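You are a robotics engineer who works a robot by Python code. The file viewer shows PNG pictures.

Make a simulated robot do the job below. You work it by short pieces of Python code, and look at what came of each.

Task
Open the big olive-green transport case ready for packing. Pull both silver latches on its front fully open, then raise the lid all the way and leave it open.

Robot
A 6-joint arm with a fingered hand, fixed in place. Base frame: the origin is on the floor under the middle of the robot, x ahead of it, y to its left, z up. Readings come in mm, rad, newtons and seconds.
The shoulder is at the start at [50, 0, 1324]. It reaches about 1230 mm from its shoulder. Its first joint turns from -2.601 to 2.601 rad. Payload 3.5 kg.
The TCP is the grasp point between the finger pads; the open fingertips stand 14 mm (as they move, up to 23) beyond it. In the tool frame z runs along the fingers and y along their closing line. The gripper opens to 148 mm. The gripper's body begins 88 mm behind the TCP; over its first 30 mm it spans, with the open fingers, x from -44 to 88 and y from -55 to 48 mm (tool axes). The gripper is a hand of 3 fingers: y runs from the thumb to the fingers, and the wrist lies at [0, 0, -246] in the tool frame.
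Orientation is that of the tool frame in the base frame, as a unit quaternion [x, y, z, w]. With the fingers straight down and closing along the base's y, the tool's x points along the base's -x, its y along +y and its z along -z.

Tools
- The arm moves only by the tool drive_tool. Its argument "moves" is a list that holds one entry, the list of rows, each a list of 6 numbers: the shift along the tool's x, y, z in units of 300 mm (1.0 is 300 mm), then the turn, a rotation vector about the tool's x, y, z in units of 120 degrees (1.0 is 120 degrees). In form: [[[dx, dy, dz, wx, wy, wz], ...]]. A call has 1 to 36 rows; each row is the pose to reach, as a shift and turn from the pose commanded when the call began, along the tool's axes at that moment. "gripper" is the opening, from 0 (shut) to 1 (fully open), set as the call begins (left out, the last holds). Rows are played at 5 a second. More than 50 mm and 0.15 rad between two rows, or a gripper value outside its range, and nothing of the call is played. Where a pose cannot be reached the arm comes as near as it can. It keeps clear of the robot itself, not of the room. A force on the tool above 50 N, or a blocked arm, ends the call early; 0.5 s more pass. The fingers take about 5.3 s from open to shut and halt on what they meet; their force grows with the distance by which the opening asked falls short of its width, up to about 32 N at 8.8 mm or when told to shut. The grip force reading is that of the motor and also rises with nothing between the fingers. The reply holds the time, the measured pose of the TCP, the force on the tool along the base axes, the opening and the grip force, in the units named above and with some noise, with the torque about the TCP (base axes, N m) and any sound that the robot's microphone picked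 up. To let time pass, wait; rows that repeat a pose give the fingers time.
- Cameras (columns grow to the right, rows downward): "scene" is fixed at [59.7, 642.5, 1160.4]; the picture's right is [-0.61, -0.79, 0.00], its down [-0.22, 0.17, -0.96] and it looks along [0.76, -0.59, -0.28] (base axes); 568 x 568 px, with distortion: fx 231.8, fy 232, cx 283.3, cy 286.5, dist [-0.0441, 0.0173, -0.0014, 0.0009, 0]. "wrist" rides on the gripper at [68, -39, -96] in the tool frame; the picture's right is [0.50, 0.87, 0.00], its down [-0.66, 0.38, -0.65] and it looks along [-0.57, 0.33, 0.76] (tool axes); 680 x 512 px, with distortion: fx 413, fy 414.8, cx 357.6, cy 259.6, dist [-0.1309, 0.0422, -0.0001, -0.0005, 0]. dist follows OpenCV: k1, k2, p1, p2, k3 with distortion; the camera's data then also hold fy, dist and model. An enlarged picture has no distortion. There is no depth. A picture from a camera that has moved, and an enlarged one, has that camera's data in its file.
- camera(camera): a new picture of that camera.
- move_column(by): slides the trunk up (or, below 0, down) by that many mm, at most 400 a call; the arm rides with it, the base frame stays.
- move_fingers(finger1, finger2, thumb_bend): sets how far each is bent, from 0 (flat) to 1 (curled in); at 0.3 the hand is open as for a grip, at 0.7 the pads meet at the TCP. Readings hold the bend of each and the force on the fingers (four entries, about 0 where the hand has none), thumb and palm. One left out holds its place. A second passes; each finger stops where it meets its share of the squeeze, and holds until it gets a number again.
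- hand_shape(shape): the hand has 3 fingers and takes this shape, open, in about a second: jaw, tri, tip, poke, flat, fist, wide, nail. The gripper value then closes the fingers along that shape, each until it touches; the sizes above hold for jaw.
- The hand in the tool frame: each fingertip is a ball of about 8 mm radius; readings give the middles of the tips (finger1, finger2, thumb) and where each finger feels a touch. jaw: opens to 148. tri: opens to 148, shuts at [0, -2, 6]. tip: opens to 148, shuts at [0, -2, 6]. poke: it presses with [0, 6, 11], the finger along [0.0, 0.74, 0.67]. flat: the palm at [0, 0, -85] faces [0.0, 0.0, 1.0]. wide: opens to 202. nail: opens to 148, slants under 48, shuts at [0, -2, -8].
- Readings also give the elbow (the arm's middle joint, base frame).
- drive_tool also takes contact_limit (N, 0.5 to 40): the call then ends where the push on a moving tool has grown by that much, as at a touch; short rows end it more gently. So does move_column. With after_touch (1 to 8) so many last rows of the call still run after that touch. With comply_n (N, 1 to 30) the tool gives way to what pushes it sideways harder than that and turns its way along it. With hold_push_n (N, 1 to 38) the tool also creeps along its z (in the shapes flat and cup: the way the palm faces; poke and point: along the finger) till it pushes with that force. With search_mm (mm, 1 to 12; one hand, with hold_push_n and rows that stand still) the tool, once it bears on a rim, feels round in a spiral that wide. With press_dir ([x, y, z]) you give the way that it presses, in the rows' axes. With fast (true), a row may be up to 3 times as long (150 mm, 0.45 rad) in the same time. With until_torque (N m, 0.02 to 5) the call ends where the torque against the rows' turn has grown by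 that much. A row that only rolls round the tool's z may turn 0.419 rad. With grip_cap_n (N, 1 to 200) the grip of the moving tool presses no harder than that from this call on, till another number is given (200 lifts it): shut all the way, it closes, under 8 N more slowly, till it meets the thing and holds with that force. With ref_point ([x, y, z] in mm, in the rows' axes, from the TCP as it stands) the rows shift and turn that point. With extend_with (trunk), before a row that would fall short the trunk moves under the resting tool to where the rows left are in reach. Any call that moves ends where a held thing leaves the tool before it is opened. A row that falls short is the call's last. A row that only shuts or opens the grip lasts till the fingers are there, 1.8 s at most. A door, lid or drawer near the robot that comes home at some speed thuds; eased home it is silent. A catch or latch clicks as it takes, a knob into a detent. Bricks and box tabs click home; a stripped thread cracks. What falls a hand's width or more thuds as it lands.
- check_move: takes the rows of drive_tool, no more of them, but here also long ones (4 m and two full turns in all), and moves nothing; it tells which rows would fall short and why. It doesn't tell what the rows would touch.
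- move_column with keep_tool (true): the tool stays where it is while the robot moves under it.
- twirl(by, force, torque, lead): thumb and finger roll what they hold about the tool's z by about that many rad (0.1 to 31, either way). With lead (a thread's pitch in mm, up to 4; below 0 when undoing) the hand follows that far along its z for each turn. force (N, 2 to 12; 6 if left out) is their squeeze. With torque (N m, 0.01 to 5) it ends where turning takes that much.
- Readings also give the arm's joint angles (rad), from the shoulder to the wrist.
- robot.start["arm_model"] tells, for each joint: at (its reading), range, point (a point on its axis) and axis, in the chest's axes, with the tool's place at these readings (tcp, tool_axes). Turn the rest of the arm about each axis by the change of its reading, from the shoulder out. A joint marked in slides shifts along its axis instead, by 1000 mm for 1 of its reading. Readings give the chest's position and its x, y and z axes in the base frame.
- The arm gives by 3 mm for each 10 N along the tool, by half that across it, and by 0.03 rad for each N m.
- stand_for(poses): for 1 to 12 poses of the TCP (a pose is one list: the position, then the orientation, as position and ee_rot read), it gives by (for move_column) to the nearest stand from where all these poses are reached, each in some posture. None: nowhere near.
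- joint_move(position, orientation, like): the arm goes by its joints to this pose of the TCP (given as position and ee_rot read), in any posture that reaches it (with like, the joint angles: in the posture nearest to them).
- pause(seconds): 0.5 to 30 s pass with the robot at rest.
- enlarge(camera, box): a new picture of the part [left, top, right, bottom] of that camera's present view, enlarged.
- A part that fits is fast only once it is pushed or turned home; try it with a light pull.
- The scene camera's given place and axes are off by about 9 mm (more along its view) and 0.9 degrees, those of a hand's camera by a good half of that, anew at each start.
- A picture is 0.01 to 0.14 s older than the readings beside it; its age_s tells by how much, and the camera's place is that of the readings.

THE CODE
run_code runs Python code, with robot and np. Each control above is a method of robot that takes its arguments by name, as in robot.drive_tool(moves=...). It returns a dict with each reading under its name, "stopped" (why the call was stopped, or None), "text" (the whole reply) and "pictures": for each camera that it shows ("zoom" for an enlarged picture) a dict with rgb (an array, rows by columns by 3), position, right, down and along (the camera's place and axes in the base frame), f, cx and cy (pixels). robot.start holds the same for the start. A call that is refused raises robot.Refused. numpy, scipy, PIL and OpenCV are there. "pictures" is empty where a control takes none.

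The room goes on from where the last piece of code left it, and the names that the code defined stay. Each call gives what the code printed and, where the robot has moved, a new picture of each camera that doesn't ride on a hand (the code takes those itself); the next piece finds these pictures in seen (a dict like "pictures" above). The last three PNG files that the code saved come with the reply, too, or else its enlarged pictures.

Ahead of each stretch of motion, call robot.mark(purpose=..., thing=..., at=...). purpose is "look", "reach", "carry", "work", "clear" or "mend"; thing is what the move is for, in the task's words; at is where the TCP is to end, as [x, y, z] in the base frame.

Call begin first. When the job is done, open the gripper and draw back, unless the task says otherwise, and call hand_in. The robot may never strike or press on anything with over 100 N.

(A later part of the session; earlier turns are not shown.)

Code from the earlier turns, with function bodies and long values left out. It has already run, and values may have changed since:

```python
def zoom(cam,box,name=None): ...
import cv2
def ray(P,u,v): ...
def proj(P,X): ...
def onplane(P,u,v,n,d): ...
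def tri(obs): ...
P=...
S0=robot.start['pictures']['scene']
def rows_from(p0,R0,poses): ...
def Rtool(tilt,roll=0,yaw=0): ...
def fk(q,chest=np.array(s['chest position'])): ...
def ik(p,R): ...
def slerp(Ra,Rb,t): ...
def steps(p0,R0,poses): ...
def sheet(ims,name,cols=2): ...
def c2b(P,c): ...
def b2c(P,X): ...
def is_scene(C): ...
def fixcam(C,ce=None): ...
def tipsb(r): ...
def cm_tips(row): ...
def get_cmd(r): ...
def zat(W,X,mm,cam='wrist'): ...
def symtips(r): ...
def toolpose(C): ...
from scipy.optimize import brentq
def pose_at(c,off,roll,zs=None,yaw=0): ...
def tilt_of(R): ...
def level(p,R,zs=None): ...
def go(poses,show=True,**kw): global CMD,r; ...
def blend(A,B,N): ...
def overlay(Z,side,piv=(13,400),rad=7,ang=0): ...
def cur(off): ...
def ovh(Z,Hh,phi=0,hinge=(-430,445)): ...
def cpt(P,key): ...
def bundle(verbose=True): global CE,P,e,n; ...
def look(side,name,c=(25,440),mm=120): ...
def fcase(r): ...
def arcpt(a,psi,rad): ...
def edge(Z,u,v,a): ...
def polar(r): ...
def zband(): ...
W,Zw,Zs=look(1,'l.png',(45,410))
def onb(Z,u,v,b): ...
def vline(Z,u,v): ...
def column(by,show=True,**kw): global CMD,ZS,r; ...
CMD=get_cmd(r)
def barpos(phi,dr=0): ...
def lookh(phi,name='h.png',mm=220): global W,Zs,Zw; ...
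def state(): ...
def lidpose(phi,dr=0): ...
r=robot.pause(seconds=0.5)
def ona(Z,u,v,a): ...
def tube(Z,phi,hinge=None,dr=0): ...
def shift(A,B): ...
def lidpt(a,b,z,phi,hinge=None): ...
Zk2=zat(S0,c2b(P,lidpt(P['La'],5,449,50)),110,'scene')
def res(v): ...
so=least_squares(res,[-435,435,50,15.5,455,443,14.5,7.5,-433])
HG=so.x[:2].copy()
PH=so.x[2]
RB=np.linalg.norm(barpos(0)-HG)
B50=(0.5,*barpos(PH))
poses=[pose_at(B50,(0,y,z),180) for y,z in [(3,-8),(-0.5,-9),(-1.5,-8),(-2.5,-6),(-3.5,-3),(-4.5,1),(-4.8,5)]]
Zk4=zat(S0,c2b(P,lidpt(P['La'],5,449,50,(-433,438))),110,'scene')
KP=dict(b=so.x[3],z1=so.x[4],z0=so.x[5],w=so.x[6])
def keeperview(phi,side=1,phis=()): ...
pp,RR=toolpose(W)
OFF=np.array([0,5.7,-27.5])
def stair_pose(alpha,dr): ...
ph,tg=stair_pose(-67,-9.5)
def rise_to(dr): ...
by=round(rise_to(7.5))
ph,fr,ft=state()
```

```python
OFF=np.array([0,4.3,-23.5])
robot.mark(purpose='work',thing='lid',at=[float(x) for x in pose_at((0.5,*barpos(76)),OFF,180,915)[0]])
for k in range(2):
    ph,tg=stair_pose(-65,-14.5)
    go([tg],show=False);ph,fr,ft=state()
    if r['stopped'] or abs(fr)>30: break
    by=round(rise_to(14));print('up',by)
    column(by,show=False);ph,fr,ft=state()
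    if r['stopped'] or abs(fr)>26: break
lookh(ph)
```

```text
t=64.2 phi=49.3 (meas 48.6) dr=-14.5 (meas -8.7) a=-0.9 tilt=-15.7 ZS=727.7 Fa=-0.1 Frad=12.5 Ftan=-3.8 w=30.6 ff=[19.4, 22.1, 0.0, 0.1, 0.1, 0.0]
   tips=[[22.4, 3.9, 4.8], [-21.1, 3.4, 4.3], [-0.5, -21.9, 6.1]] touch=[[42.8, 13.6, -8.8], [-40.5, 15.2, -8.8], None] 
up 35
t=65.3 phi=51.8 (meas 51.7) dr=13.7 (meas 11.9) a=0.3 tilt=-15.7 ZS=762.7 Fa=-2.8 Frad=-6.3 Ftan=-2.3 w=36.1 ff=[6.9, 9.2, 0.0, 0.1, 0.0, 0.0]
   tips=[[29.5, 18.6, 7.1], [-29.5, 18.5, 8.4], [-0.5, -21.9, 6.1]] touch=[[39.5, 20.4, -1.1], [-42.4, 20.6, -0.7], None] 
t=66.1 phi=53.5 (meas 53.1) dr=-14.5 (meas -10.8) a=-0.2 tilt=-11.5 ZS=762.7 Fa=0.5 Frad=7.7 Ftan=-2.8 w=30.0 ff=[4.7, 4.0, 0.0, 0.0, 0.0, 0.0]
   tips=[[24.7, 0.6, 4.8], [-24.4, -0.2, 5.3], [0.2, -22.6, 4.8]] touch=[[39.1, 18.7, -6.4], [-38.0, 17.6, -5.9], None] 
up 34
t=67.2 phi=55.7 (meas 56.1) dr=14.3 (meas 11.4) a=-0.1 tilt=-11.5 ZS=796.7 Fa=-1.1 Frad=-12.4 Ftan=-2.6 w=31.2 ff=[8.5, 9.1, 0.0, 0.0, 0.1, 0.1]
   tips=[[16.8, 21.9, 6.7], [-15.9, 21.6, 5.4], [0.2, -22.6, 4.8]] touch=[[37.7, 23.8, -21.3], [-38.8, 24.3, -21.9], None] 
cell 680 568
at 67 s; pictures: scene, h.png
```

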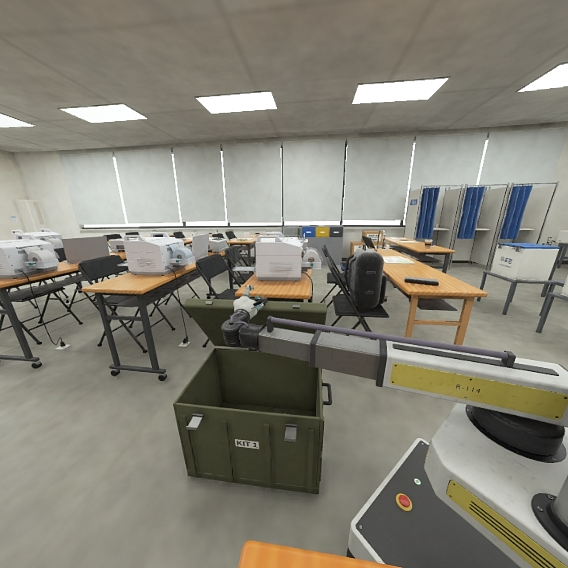

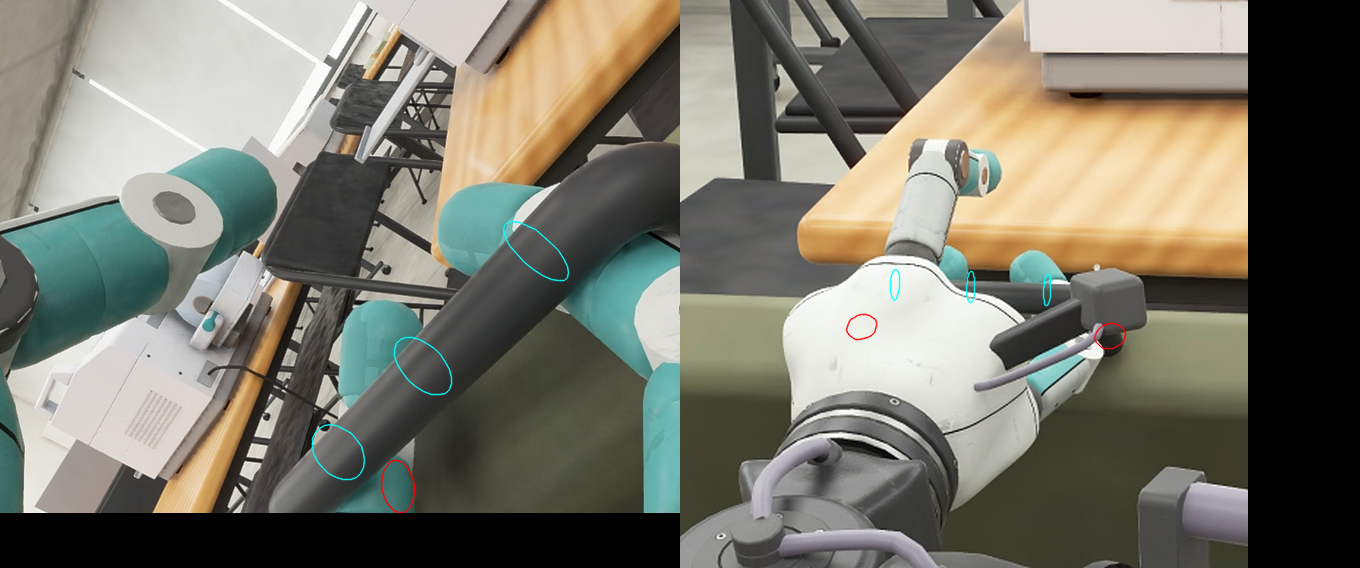

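```python
robot.mark(purpose='work',thing='lid',at=[float(x) for x in pose_at((0.5,*barpos(76)),OFF,180,945)[0]])
for k in range(2):
    ph,tg=stair_pose(-63,-18)
    go([tg] if steps(*CMD,[tg])[1]<.148 else blend(CMD,tg,2),show=False);ph,fr,ft=state()
    if r['stopped'] or abs(fr)>28: break
    by=round(rise_to(16));print('up',by)
    column(by,show=False);ph,fr,ft=state()
    if r['stopped'] or abs(fr)>26: break
lookh(ph)
```

```text
t=67.8 phi=57.2 (meas 56.8) dr=-18.0 (meas -12.6) a=-0.7 tilt=-5.8 ZS=796.7 Fa=1.3 Frad=20.7 Ftan=-4.1 w=27.3 ff=[11.9, 11.3, 0.0, 0.1, 0.0, 0.0]
   tips=[[17.1, -2.7, 1.9], [-16.4, -3.1, 1.7], [0.2, -22.6, 4.8]] touch=[[33.3, 13.6, -9.4], [-31.4, 13.7, -7.5], None] 
up 39
t=69.0 phi=59.5 (meas 59.7) dr=16.3 (meas 14.0) a=-0.3 tilt=-5.8 ZS=835.7 Fa=-0.1 Frad=-9.0 Ftan=-2.0 w=32.2 ff=[10.2, 9.4, 0.1, 0.1, 0.0, 0.1]
   tips=[[18.7, 24.4, 7.0], [-20.0, 23.2, 7.2], [-0.8, -22.2, 6.6]] touch=[[41.8, 27.4, -15.0], [-44.6, 28.4, -15.0], None] 
t=69.7 phi=62.5 (meas 61.9) dr=-18.0 (meas -13.0) a=-1.1 tilt=-0.5 ZS=835.7 Fa=1.8 Frad=23.6 Ftan=-2.8 w=28.4 ff=[14.0, 13.1, 0.0, 0.0, 0.1, 0.0]
   tips=[[19.7, -4.5, 2.3], [-21.3, -4.0, 3.2], [-0.8, -22.2, 6.6]] touch=[[36.3, 13.7, -7.9], [-34.9, 14.1, -7.4], None] 
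up 37
t=70.8 phi=64.3 (meas 64.5) dr=16.0 (meas 13.8) a=-0.1 tilt=-0.5 ZS=872.7 Fa=2.0 Frad=-3.5 Ftan=-2.7 w=33.9 ff=[6.1, 3.1, 0.2, 0.0, 0.1, 0.0]
   tips=[[21.8, 24.4, 6.9], [-21.4, 23.0, 6.6], [-0.8, -22.2, 6.6]] touch=[[44.5, 28.4, -10.3], [-43.9, 28.0, -11.1], None] 
cell 680 568
at 71 s; pictures: scene, h.png
```

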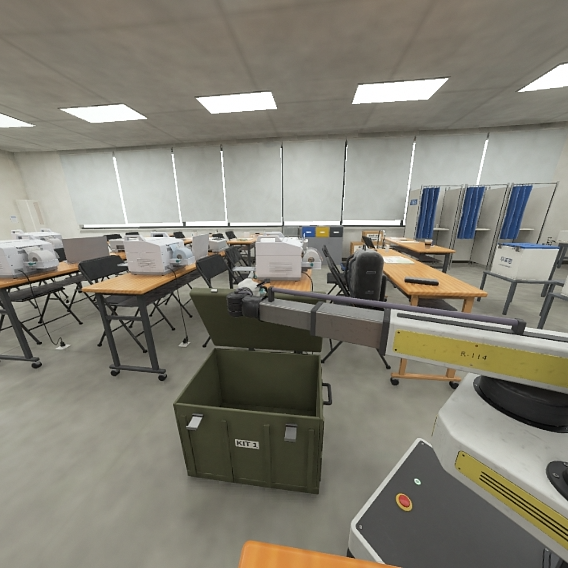

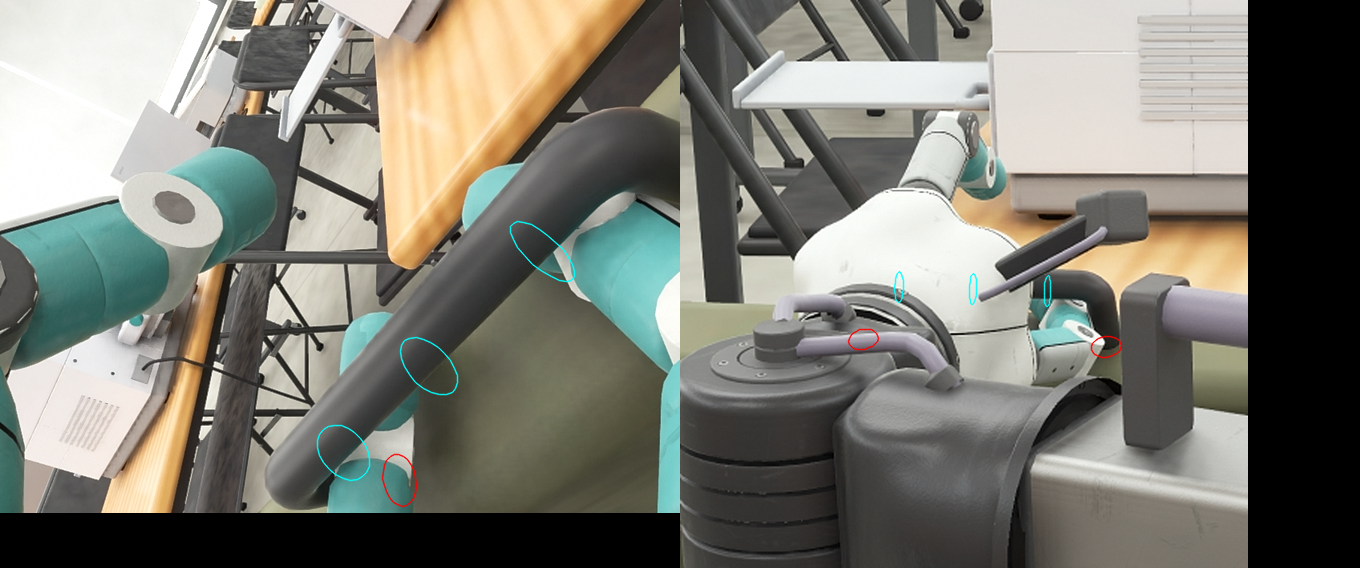

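```python
robot.mark(purpose='work',thing='lid',at=[float(x) for x in pose_at((0.5,*barpos(74)),OFF,180,947)[0]])
for k in range(2):
    ph,tg=stair_pose(-62,-14)
    go(blend(CMD,tg,2),show=False);ph,fr,ft=state()
    if r['stopped'] or abs(fr)>28: break
    by=round(rise_to(22));print('up',by)
    column(by,show=False);ph,fr,ft=state()
    if r['stopped'] or abs(fr)>26 or ft>-0.5: break
lookh(ph)
sheet([keeperview(ph,1,range(int(ph)-3,int(ph)+6)),tube(Zw,ph),tube(Zw,ph+1),zoom('scene',[140,250,380,510])],'k.png')
pp,RR=toolpose(W)
for f in (ph,ph+1): print(f,RR.T@(c2b(P,(0,*barpos(f)))-pp),CMD[1].T@(c2b(P,(0,*barpos(f)))-CMD[0]))
```

```text
t=71.7 phi=66.8 (meas 66.5) dr=-14.0 (meas -10.8) a=-0.3 tilt=4.8 ZS=872.7 Fa=2.2 Frad=21.4 Ftan=-2.2 w=28.3 ff=[12.3, 10.2, 0.0, 0.0, 0.1, 0.0]
   tips=[[21.6, -2.8, 3.0], [-20.9, -3.1, 2.4], [-0.3, -22.8, 4.6]] touch=[[35.2, 13.2, -6.7], [-34.9, 15.6, -5.8], None] 
up 38
t=72.8 phi=68.4 (meas 69.0) dr=21.9 (meas 18.9) a=-0.6 tilt=4.8 ZS=910.7 Fa=1.6 Frad=-9.1 Ftan=-1.0 w=33.6 ff=[5.1, 5.1, 0.1, 0.0, 0.1, 0.0]
   tips=[[21.1, 27.5, 6.6], [-21.2, 24.4, 7.3], [0.2, -21.8, 5.1]] touch=[[38.5, 27.5, -13.0], [-35.5, 24.5, -13.8], None] 
t=73.7 phi=73.1 (meas 72.9) dr=-14.0 (meas -11.1) a=-1.3 tilt=11.1 ZS=910.7 Fa=1.7 Frad=21.7 Ftan=-2.0 w=27.6 ff=[10.5, 12.3, 0.0, 0.0, 0.0, 0.0]
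   tips=[[16.8, -4.2, 1.1], [-17.7, -4.2, 1.7], [-0.4, -21.9, 5.1]] touch=[[33.1, 13.0, -6.9], [-32.1, 13.9, -6.8], None] 
up 37
t=74.8 phi=74.1 (meas 74.5) dr=22.0 (meas 20.7) a=-0.3 tilt=11.1 ZS=947.7 Fa=0.6 Frad=-10.0 Ftan=-0.3 w=34.1 ff=[7.7, 6.2, 0.0, 0.0, 0.0, 0.1]
   tips=[[20.7, 27.1, 7.1], [-20.0, 26.9, 6.6], [-0.5, -21.9, 6.1]] touch=[[38.7, 27.3, -16.2], [-39.5, 27.7, -15.5], None] 
cell 680 568
cell 680 568
74.49099293951015 [ -0.131  22.703 -14.004] [  0.5    23.25  -11.882]
75.49099293951015 [-0.114 19.551 -6.651] [ 0.5   20.135 -4.513]
at 75 s; pictures: scene, h.png, k.png
```

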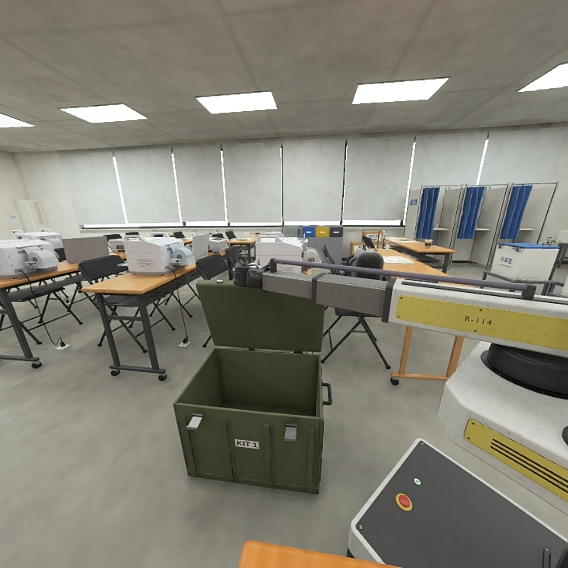

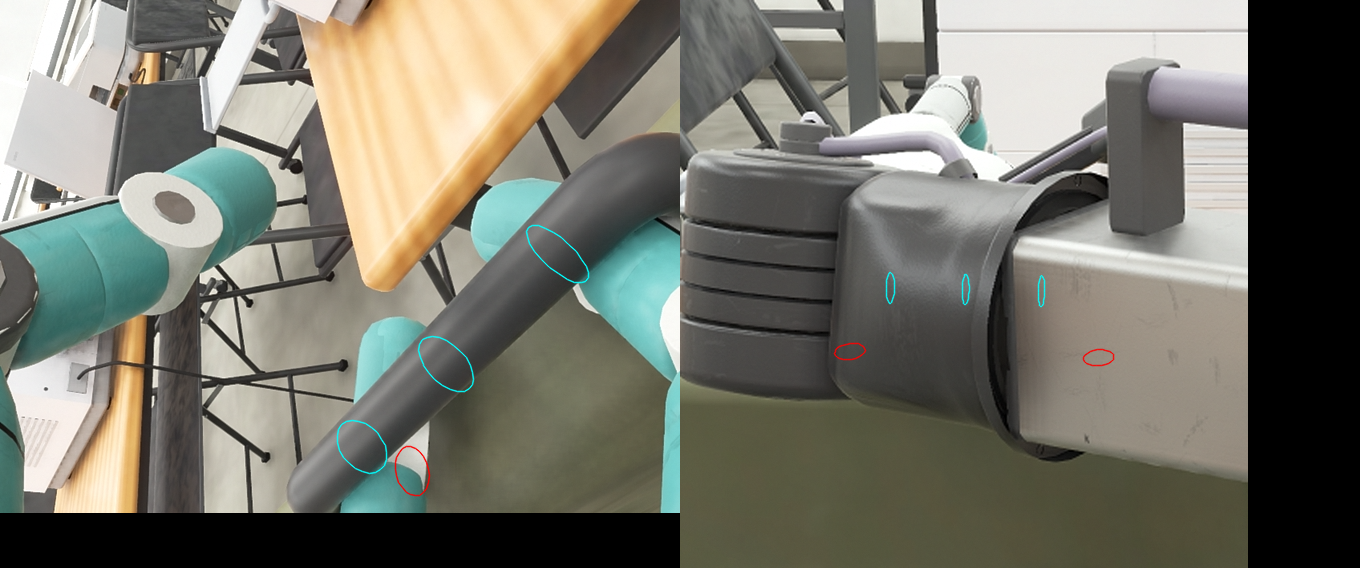

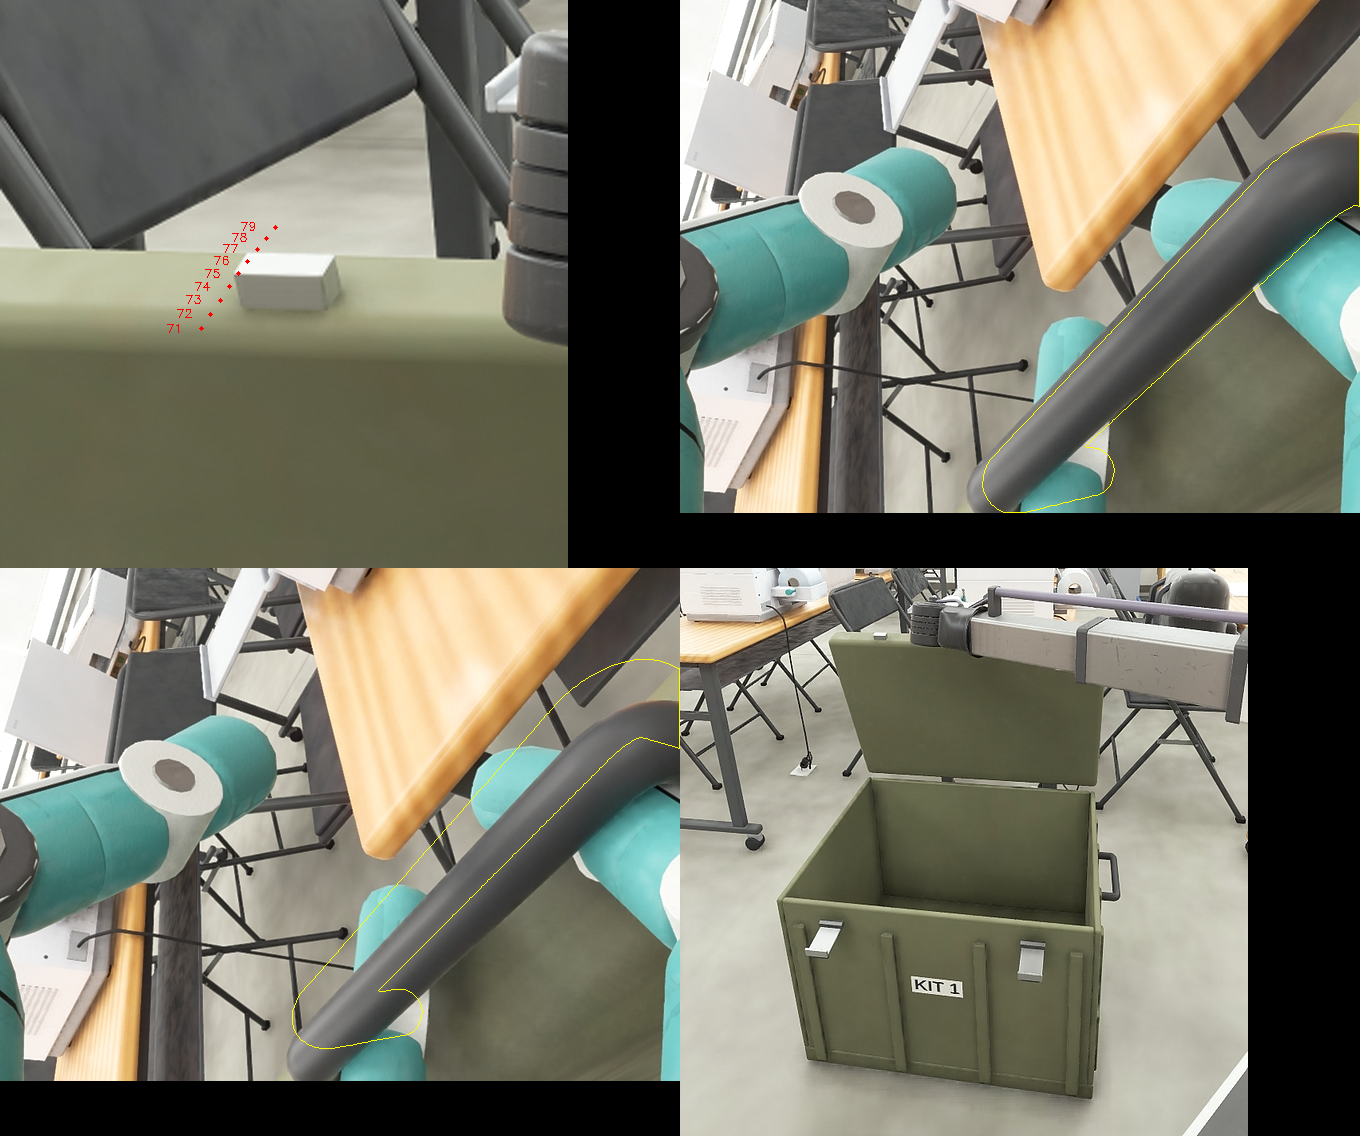

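```python
OFF=np.array([0,-2.0,-12.0]);state()
poses=[lidpose(f,d) for f,d in [(76.3,12),(76.6,2),(77,1),(77.4,1),(77.9,1),(78.6,1),(79.6,1),(81,1),(82.5,1),(84,1),(85.5,1),(87,1),(88.2,1),(89,1)]]
robot.mark(purpose='work',thing='lid',at=[float(x) for x in lidpose(105,1)[0]])
go(poses,gripper=0.0);ph,fr,ft=state();lookh(ph)
sheet([keeperview(ph,1,range(int(ph)-4,int(ph)+6,2)),tube(Zw,ph)],'k.png')
```

```text
t=74.8 phi=75.7 (meas 76.0) dr=23.3 (meas 22.0) a=-0.2 tilt=11.1 ZS=947.7 Fa=0.6 Frad=-10.0 Ftan=-0.0 w=34.1 ff=[7.7, 6.2, 0.0, 0.0, 0.0, 0.1]
   tips=[[20.7, 27.1, 7.1], [-20.0, 26.9, 6.6], [-0.5, -21.9, 6.1]] touch=[[38.7, 27.3, -16.2], [-39.5, 27.7, -15.5], None] 
time_s: 78.0
position: [1023.4, 35.3, 887.3]
ee_rot: [-0.304, 0.731, -0.565, 0.232]
wrist_force: [0.3, -0.9, 9.8]
moment: [0.03, 0.29, -0.05]
width: 3.8
grip_force: 32.1
shape: jaw
bend: [0.71, 0.72, 0.7]
finger forces: [7.5, 0.1, 0.0, 0.0, 3.1, 0.0]
fingertips: [[3.8, 5.1, 4.6], [-6.4, 3.5, -1.5], [-0.2, -2.7, 5.0]]
touch: [[18.6, 20.9, -5.6], -, [0.0, -10.3, -18.0]]
joint angles: [-0.248, 0.0, 0.201, 0.19, -1.274, -1.052, -1.726]
elbow: [758.6, 179.0, 946.9]
joints allow a turn about the tool's z of: [4.712, -1.222]
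trunk travel left (down, up): [-463.0, 507.0]
chest position: [0.3, 0.0, 949.1]
chest axes: [[1.0, -0.0002, 0.0008], [0.0002, 1.0, -0.0001], [-0.0008, 0.0001, 1.0]]
t=78.0 phi=89.0 (meas 89.1) dr=1.0 (meas 2.1) a=-1.3 tilt=14.5 ZS=947.7 Fa=-0.4 Frad=9.8 Ftan=0.5 w=3.8 ff=[7.5, 0.1, 0.0, 0.0, 3.1, 0.0]
   tips=[[3.8, 5.1, 4.6], [-6.4, 3.5, -1.5], [-0.2, -2.7, 5.0]] touch=[[18.6, 20.9, -5.6], None, [0.0, -10.3, -18.0]] 
cell 680 568
cell 680 568
at 78 s; pictures: scene, h.png, k.png
```

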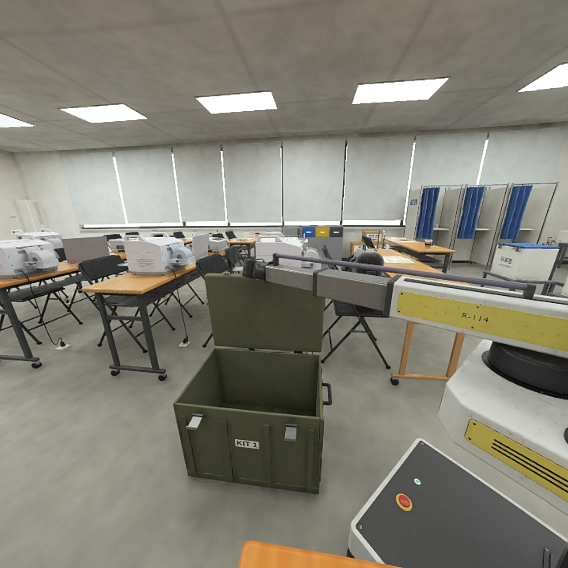

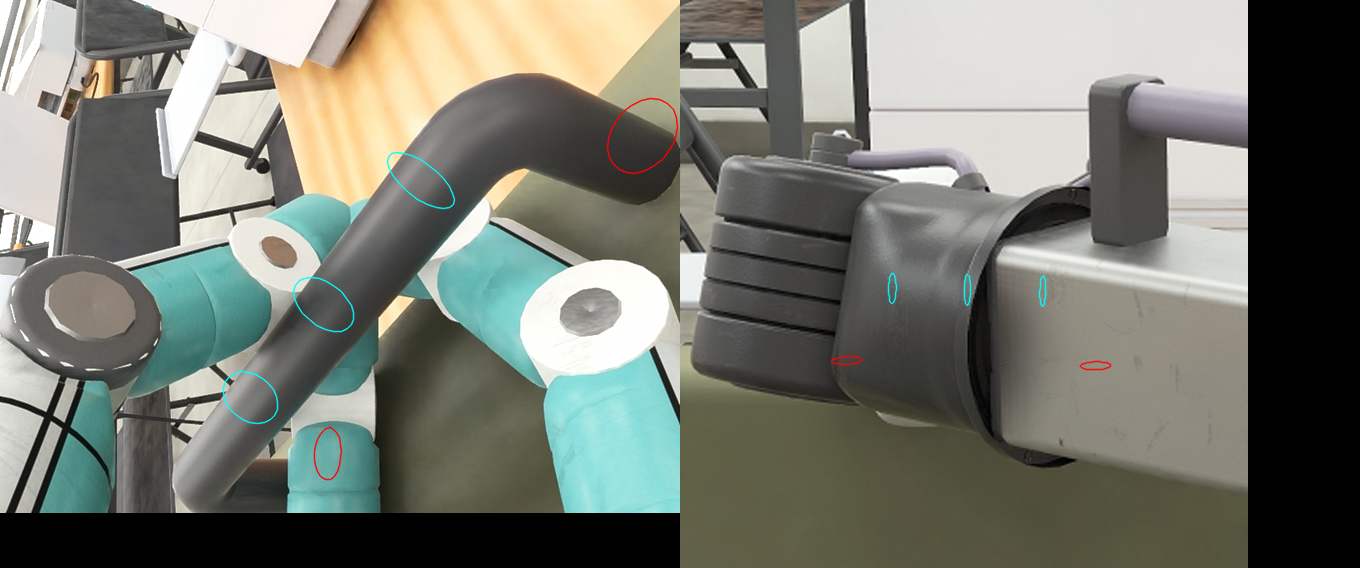

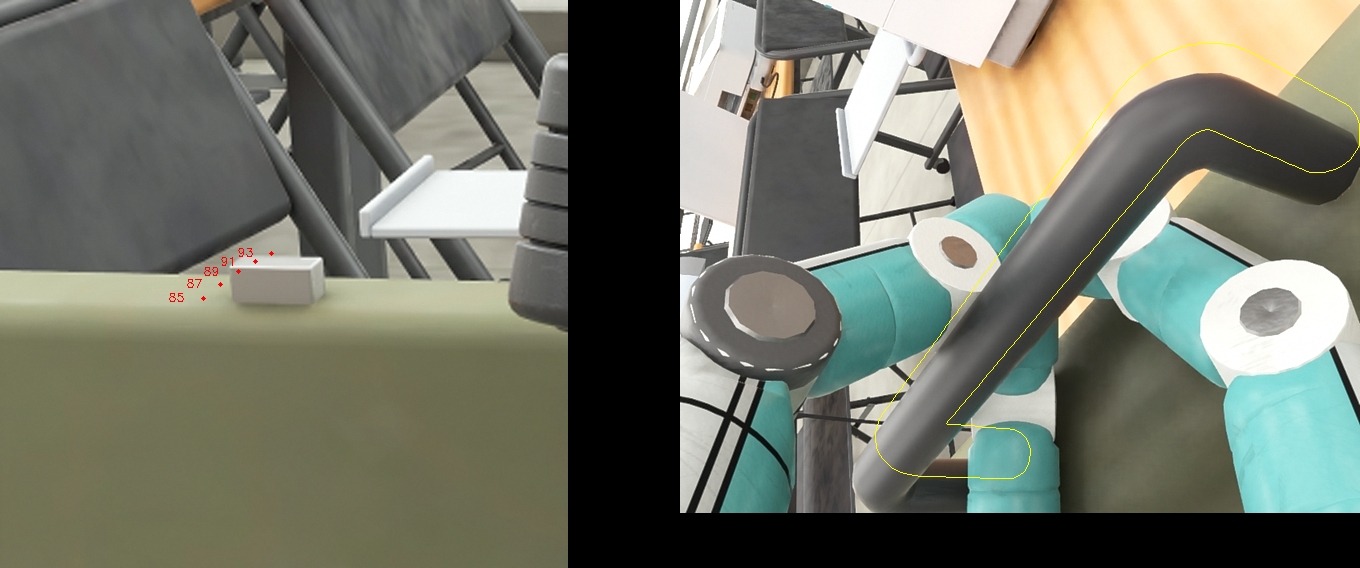

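```python
poses=[lidpose(f,np.interp(f,[89,90,105,115],[2,4.5,6.5,7.5])) for f in np.arange(89.8,114,0.75)]
robot.mark(purpose='work',thing='lid',at=[float(x) for x in lidpose(105,6)[0]])
go(poses,contact_limit=6);ph,fr,ft=state();lookh(ph)
sheet([keeperview(ph,1,range(int(ph)-6,int(ph)+6,3)),tube(Zw,ph),W,zoom('scene',[140,250,380,510])],'k.png')
```

```text
STOPPED stopped in row 4: the held thing left the tool; the commanded pose is now the measured one
time_s: 79.4
position: [1042.5, 15.8, 888.3]
ee_rot: [-0.301, 0.729, -0.568, 0.237]
wrist_force: [-0.2, -0.6, 0.3]
moment: [0.02, 0.02, 0.02]
width: 2.8
grip_force: 0.1
shape: jaw
bend: [0.71, 0.72, 0.7]
finger forces: [0.0, 0.0, 0.1, 0.1, 0.1, 0.0]
fingertips: [[3.5, 7.3, 5.1], [-8.3, 4.0, 0.2], [-0.2, -2.7, 5.0]]
joint angles: [-0.222, 0.0, 0.208, 0.197, -1.283, -1.025, -1.719]
elbow: [777.6, 166.3, 948.8]
joints allow a turn about the tool's z of: [4.712, -1.222]
trunk travel left (down, up): [-463.0, 507.0]
chest position: [-0.2, -0.3, 946.0]
chest axes: [[1.0, 0.0, -0.0001], [0.0, 1.0, -0.0001], [0.0001, 0.0001, 1.0]]
stopped in row 4: the held thing left the tool; the commanded pose is now the measured one
t=79.4 phi=92.3 (meas 92.4) dr=4.9 (meas 4.8) a=-1.6 tilt=14.0 ZS=947.7 Fa=-0.6 Frad=0.3 Ftan=0.3 w=2.8 ff=[0.0, 0.0, 0.1, 0.1, 0.1, 0.0]
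   tips=[[3.5, 7.3, 5.1], [-8.3, 4.0, 0.2], [-0.2, -2.7, 5.0]] touch=None 
cell 680 568
cell 680 568
at 79 s; pictures: scene, h.png, k.png
```

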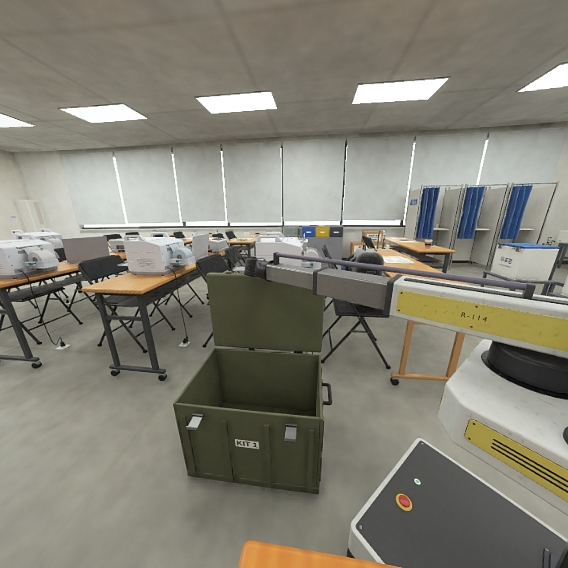

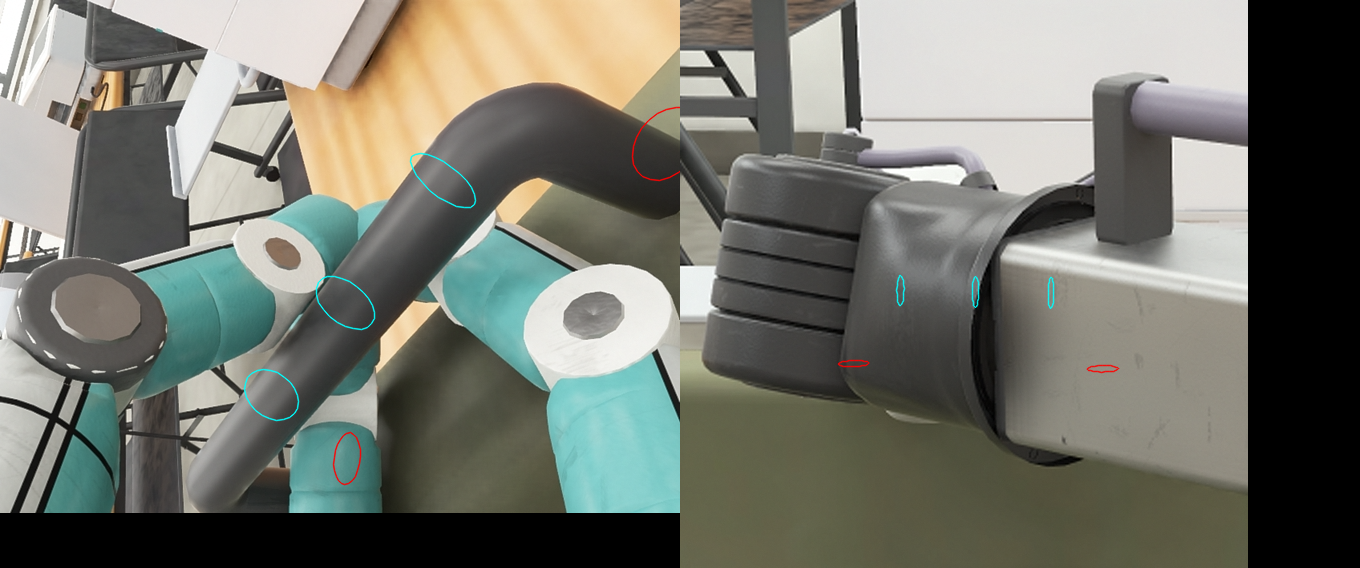

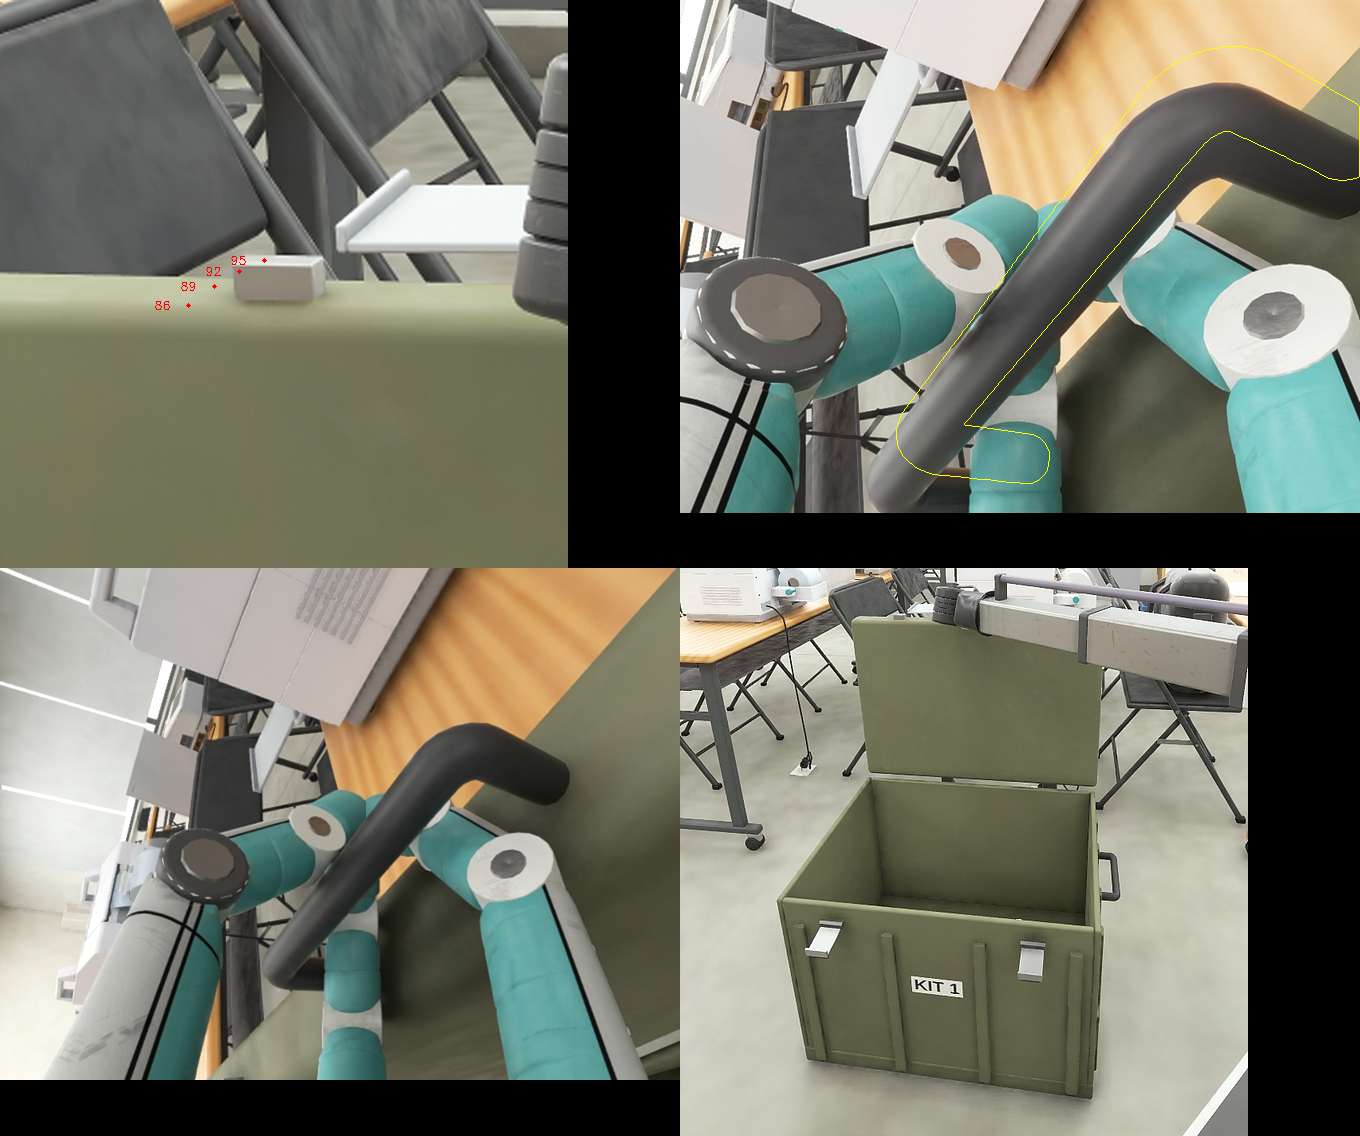

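```python
poses=[lidpose(f,np.interp(f,[92,105,115],[4.8,6.5,7.5])) for f in np.arange(93.0,114,0.75)]
robot.mark(purpose='work',thing='lid',at=[float(x) for x in lidpose(105,6)[0]])
go(poses,contact_limit=6);ph,fr,ft=state();lookh(ph)
sheet([keeperview(ph,1,range(int(ph)-6,int(ph)+6,3)),tube(Zw,ph),W,zoom('scene',[140,250,380,510])],'k.png')
```

```text
STOPPED stopped in row 16: the force on the tool changed by as much as was asked; the commanded pose now lies on the row's line, as far along as the tool got
time_s: 83.7
position: [1103.3, -42.7, 872.2]
ee_rot: [-0.309, 0.747, -0.544, 0.225]
wrist_force: [3.8, -1.3, 8.6]
moment: [0.22, 0.1, -0.06]
width: 0.1
grip_force: 32.3
shape: jaw
bend: [0.71, 0.71, 0.7]
finger forces: [0.1, 4.1, 0.0, 0.0, 0.2, 0.0]
fingertips: [[3.7, 2.6, 5.1], [-5.7, 1.8, 5.4], [0.2, -5.5, 4.5]]
touch: [-, [-34.0, 28.7, -35.5], -]
joint angles: [-0.138, 0.0, 0.234, 0.223, -1.183, -0.96, -1.801]
elbow: [841.6, 109.5, 947.8]
joints allow a turn about the tool's z of: [4.712, -1.222]
trunk travel left (down, up): [-463.0, 507.0]
chest position: [-0.6, -0.4, 946.1]
chest axes: [[1.0, -0.0002, 0.0005], [0.0002, 1.0, 0.0001], [-0.0005, -0.0001, 1.0]]
stopped in row 16: the force on the tool changed by as much as was asked; the commanded pose now lies on the row's line, as far along as the tool got
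t=83.7 phi=103.0 (meas 103.1) dr=6.1 (meas 5.8) a=0.1 tilt=18.0 ZS=947.7 Fa=1.8 Frad=9.3 Ftan=1.1 w=0.1 ff=[0.1, 4.1, 0.0, 0.0, 0.2, 0.0]
   tips=[[3.7, 2.6, 5.1], [-5.7, 1.8, 5.4], [0.2, -5.5, 4.5]] touch=[None, [-34.0, 28.7, -35.5], None] 
cell 680 568
cell 680 568
at 84 s; pictures: scene, h.png, k.png
```

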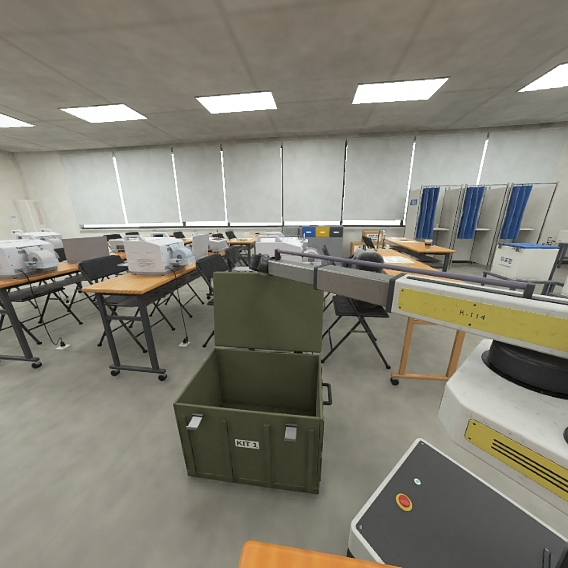

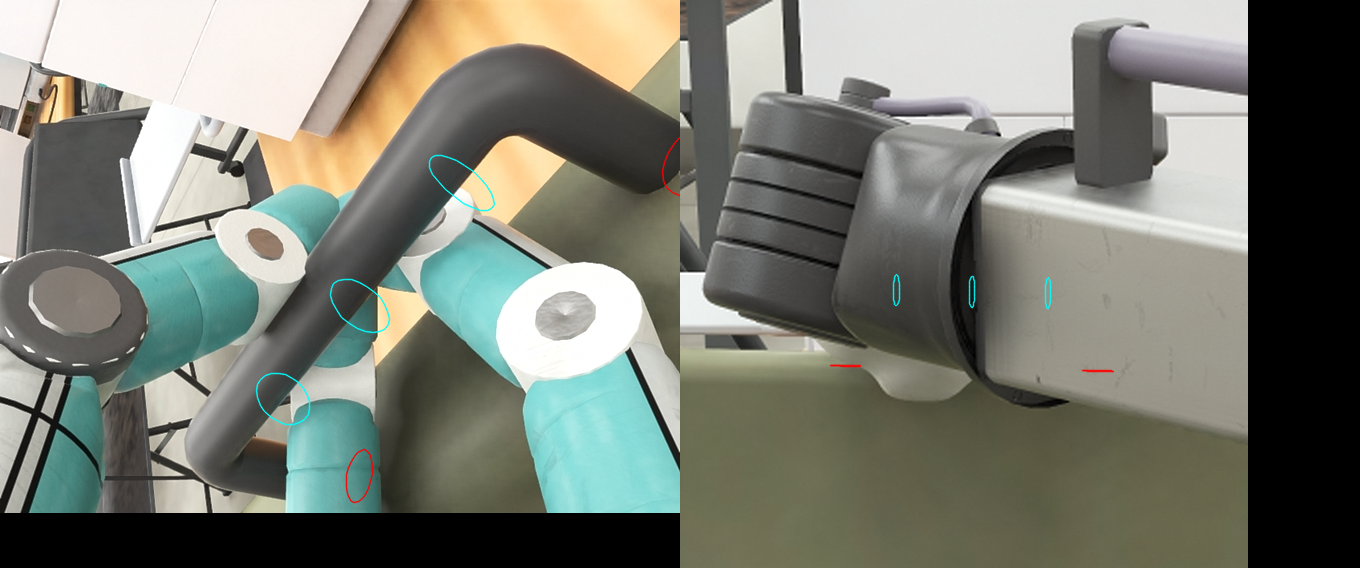

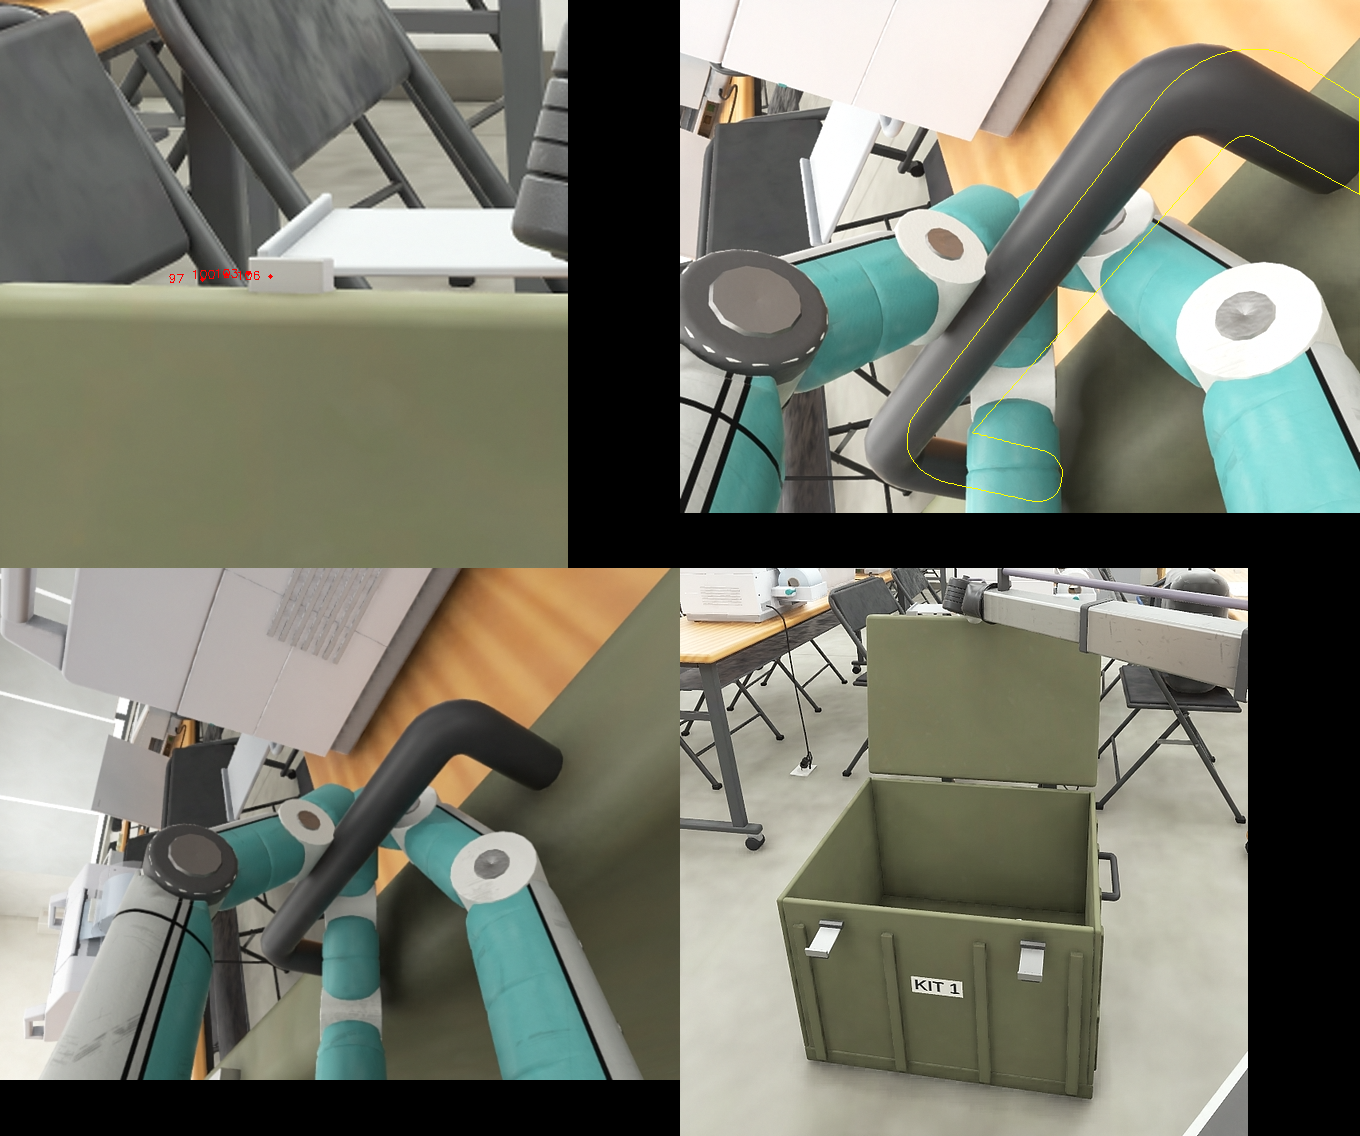

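```python
def lidphi(Z=None):
    return zoom('scene',[205,262,245,302])
L103=lidphi()
poses=[lidpose(f,np.interp(f,[103,103.6,110,116],[8,9.5,11.5,13])) for f in np.arange(103.3,115.5,0.5)]
robot.mark(purpose='work',thing='lid',at=[float(x) for x in lidpose(108,11)[0]])
go(poses,contact_limit=6);ph,fr,ft=state();lookh(ph)
L1=lidphi()
sheet([L103,L1,tube(Zw,ph),zoom('scene',[140,250,380,510])],'k.png')
```

```text
STOPPED stopped in row 19: the force on the tool changed by as much as was asked; the commanded pose now lies on the row's line, as far along as the tool got
time_s: 88.1
position: [1150.5, -90.2, 852.6]
ee_rot: [-0.321, 0.771, -0.507, 0.212]
wrist_force: [1.6, -3.4, 8.2]
moment: [0.3, 0.15, 0.05]
width: 2.2
grip_force: 2.8
shape: jaw
bend: [0.71, 0.71, 0.69]
finger forces: [6.9, 10.2, 0.0, 0.1, 0.1, 0.0]
fingertips: [[4.9, 4.0, 5.5], [-7.8, 0.8, 5.2], [0.3, -9.2, 5.2]]
touch: [[39.3, 21.1, -45.4], [-41.1, 24.8, -42.3], -]
joint angles: [-0.073, 0.0, 0.257, 0.246, -1.051, -0.92, -1.902]
elbow: [891.1, 63.7, 950.0]
joints allow a turn about the tool's z of: [4.887, -1.047]
trunk travel left (down, up): [-464.0, 506.0]
chest position: [0.0, -0.2, 948.9]
chest axes: [[1.0, -0.0005, 0.0006], [0.0005, 1.0, 0.0001], [-0.0006, -0.0001, 1.0]]
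stopped in row 19: the force on the tool changed by as much as was asked; the commanded pose now lies on the row's line, as far along as the tool got
t=88.1 phi=111.4 (meas 111.7) dr=12.2 (meas 12.1) a=-0.1 tilt=22.9 ZS=947.7 Fa=-1.3 Frad=8.9 Ftan=-0.2 w=2.2 ff=[6.9, 10.2, 0.0, 0.1, 0.1, 0.0]
   tips=[[4.9, 4.0, 5.5], [-7.8, 0.8, 5.2], [0.3, -9.2, 5.2]] touch=[[39.3, 21.1, -45.4], [-41.1, 24.8, -42.3], None] 
cell 680 568
cell 680 568
at 88 s; pictures: scene, h.png, k.png
```

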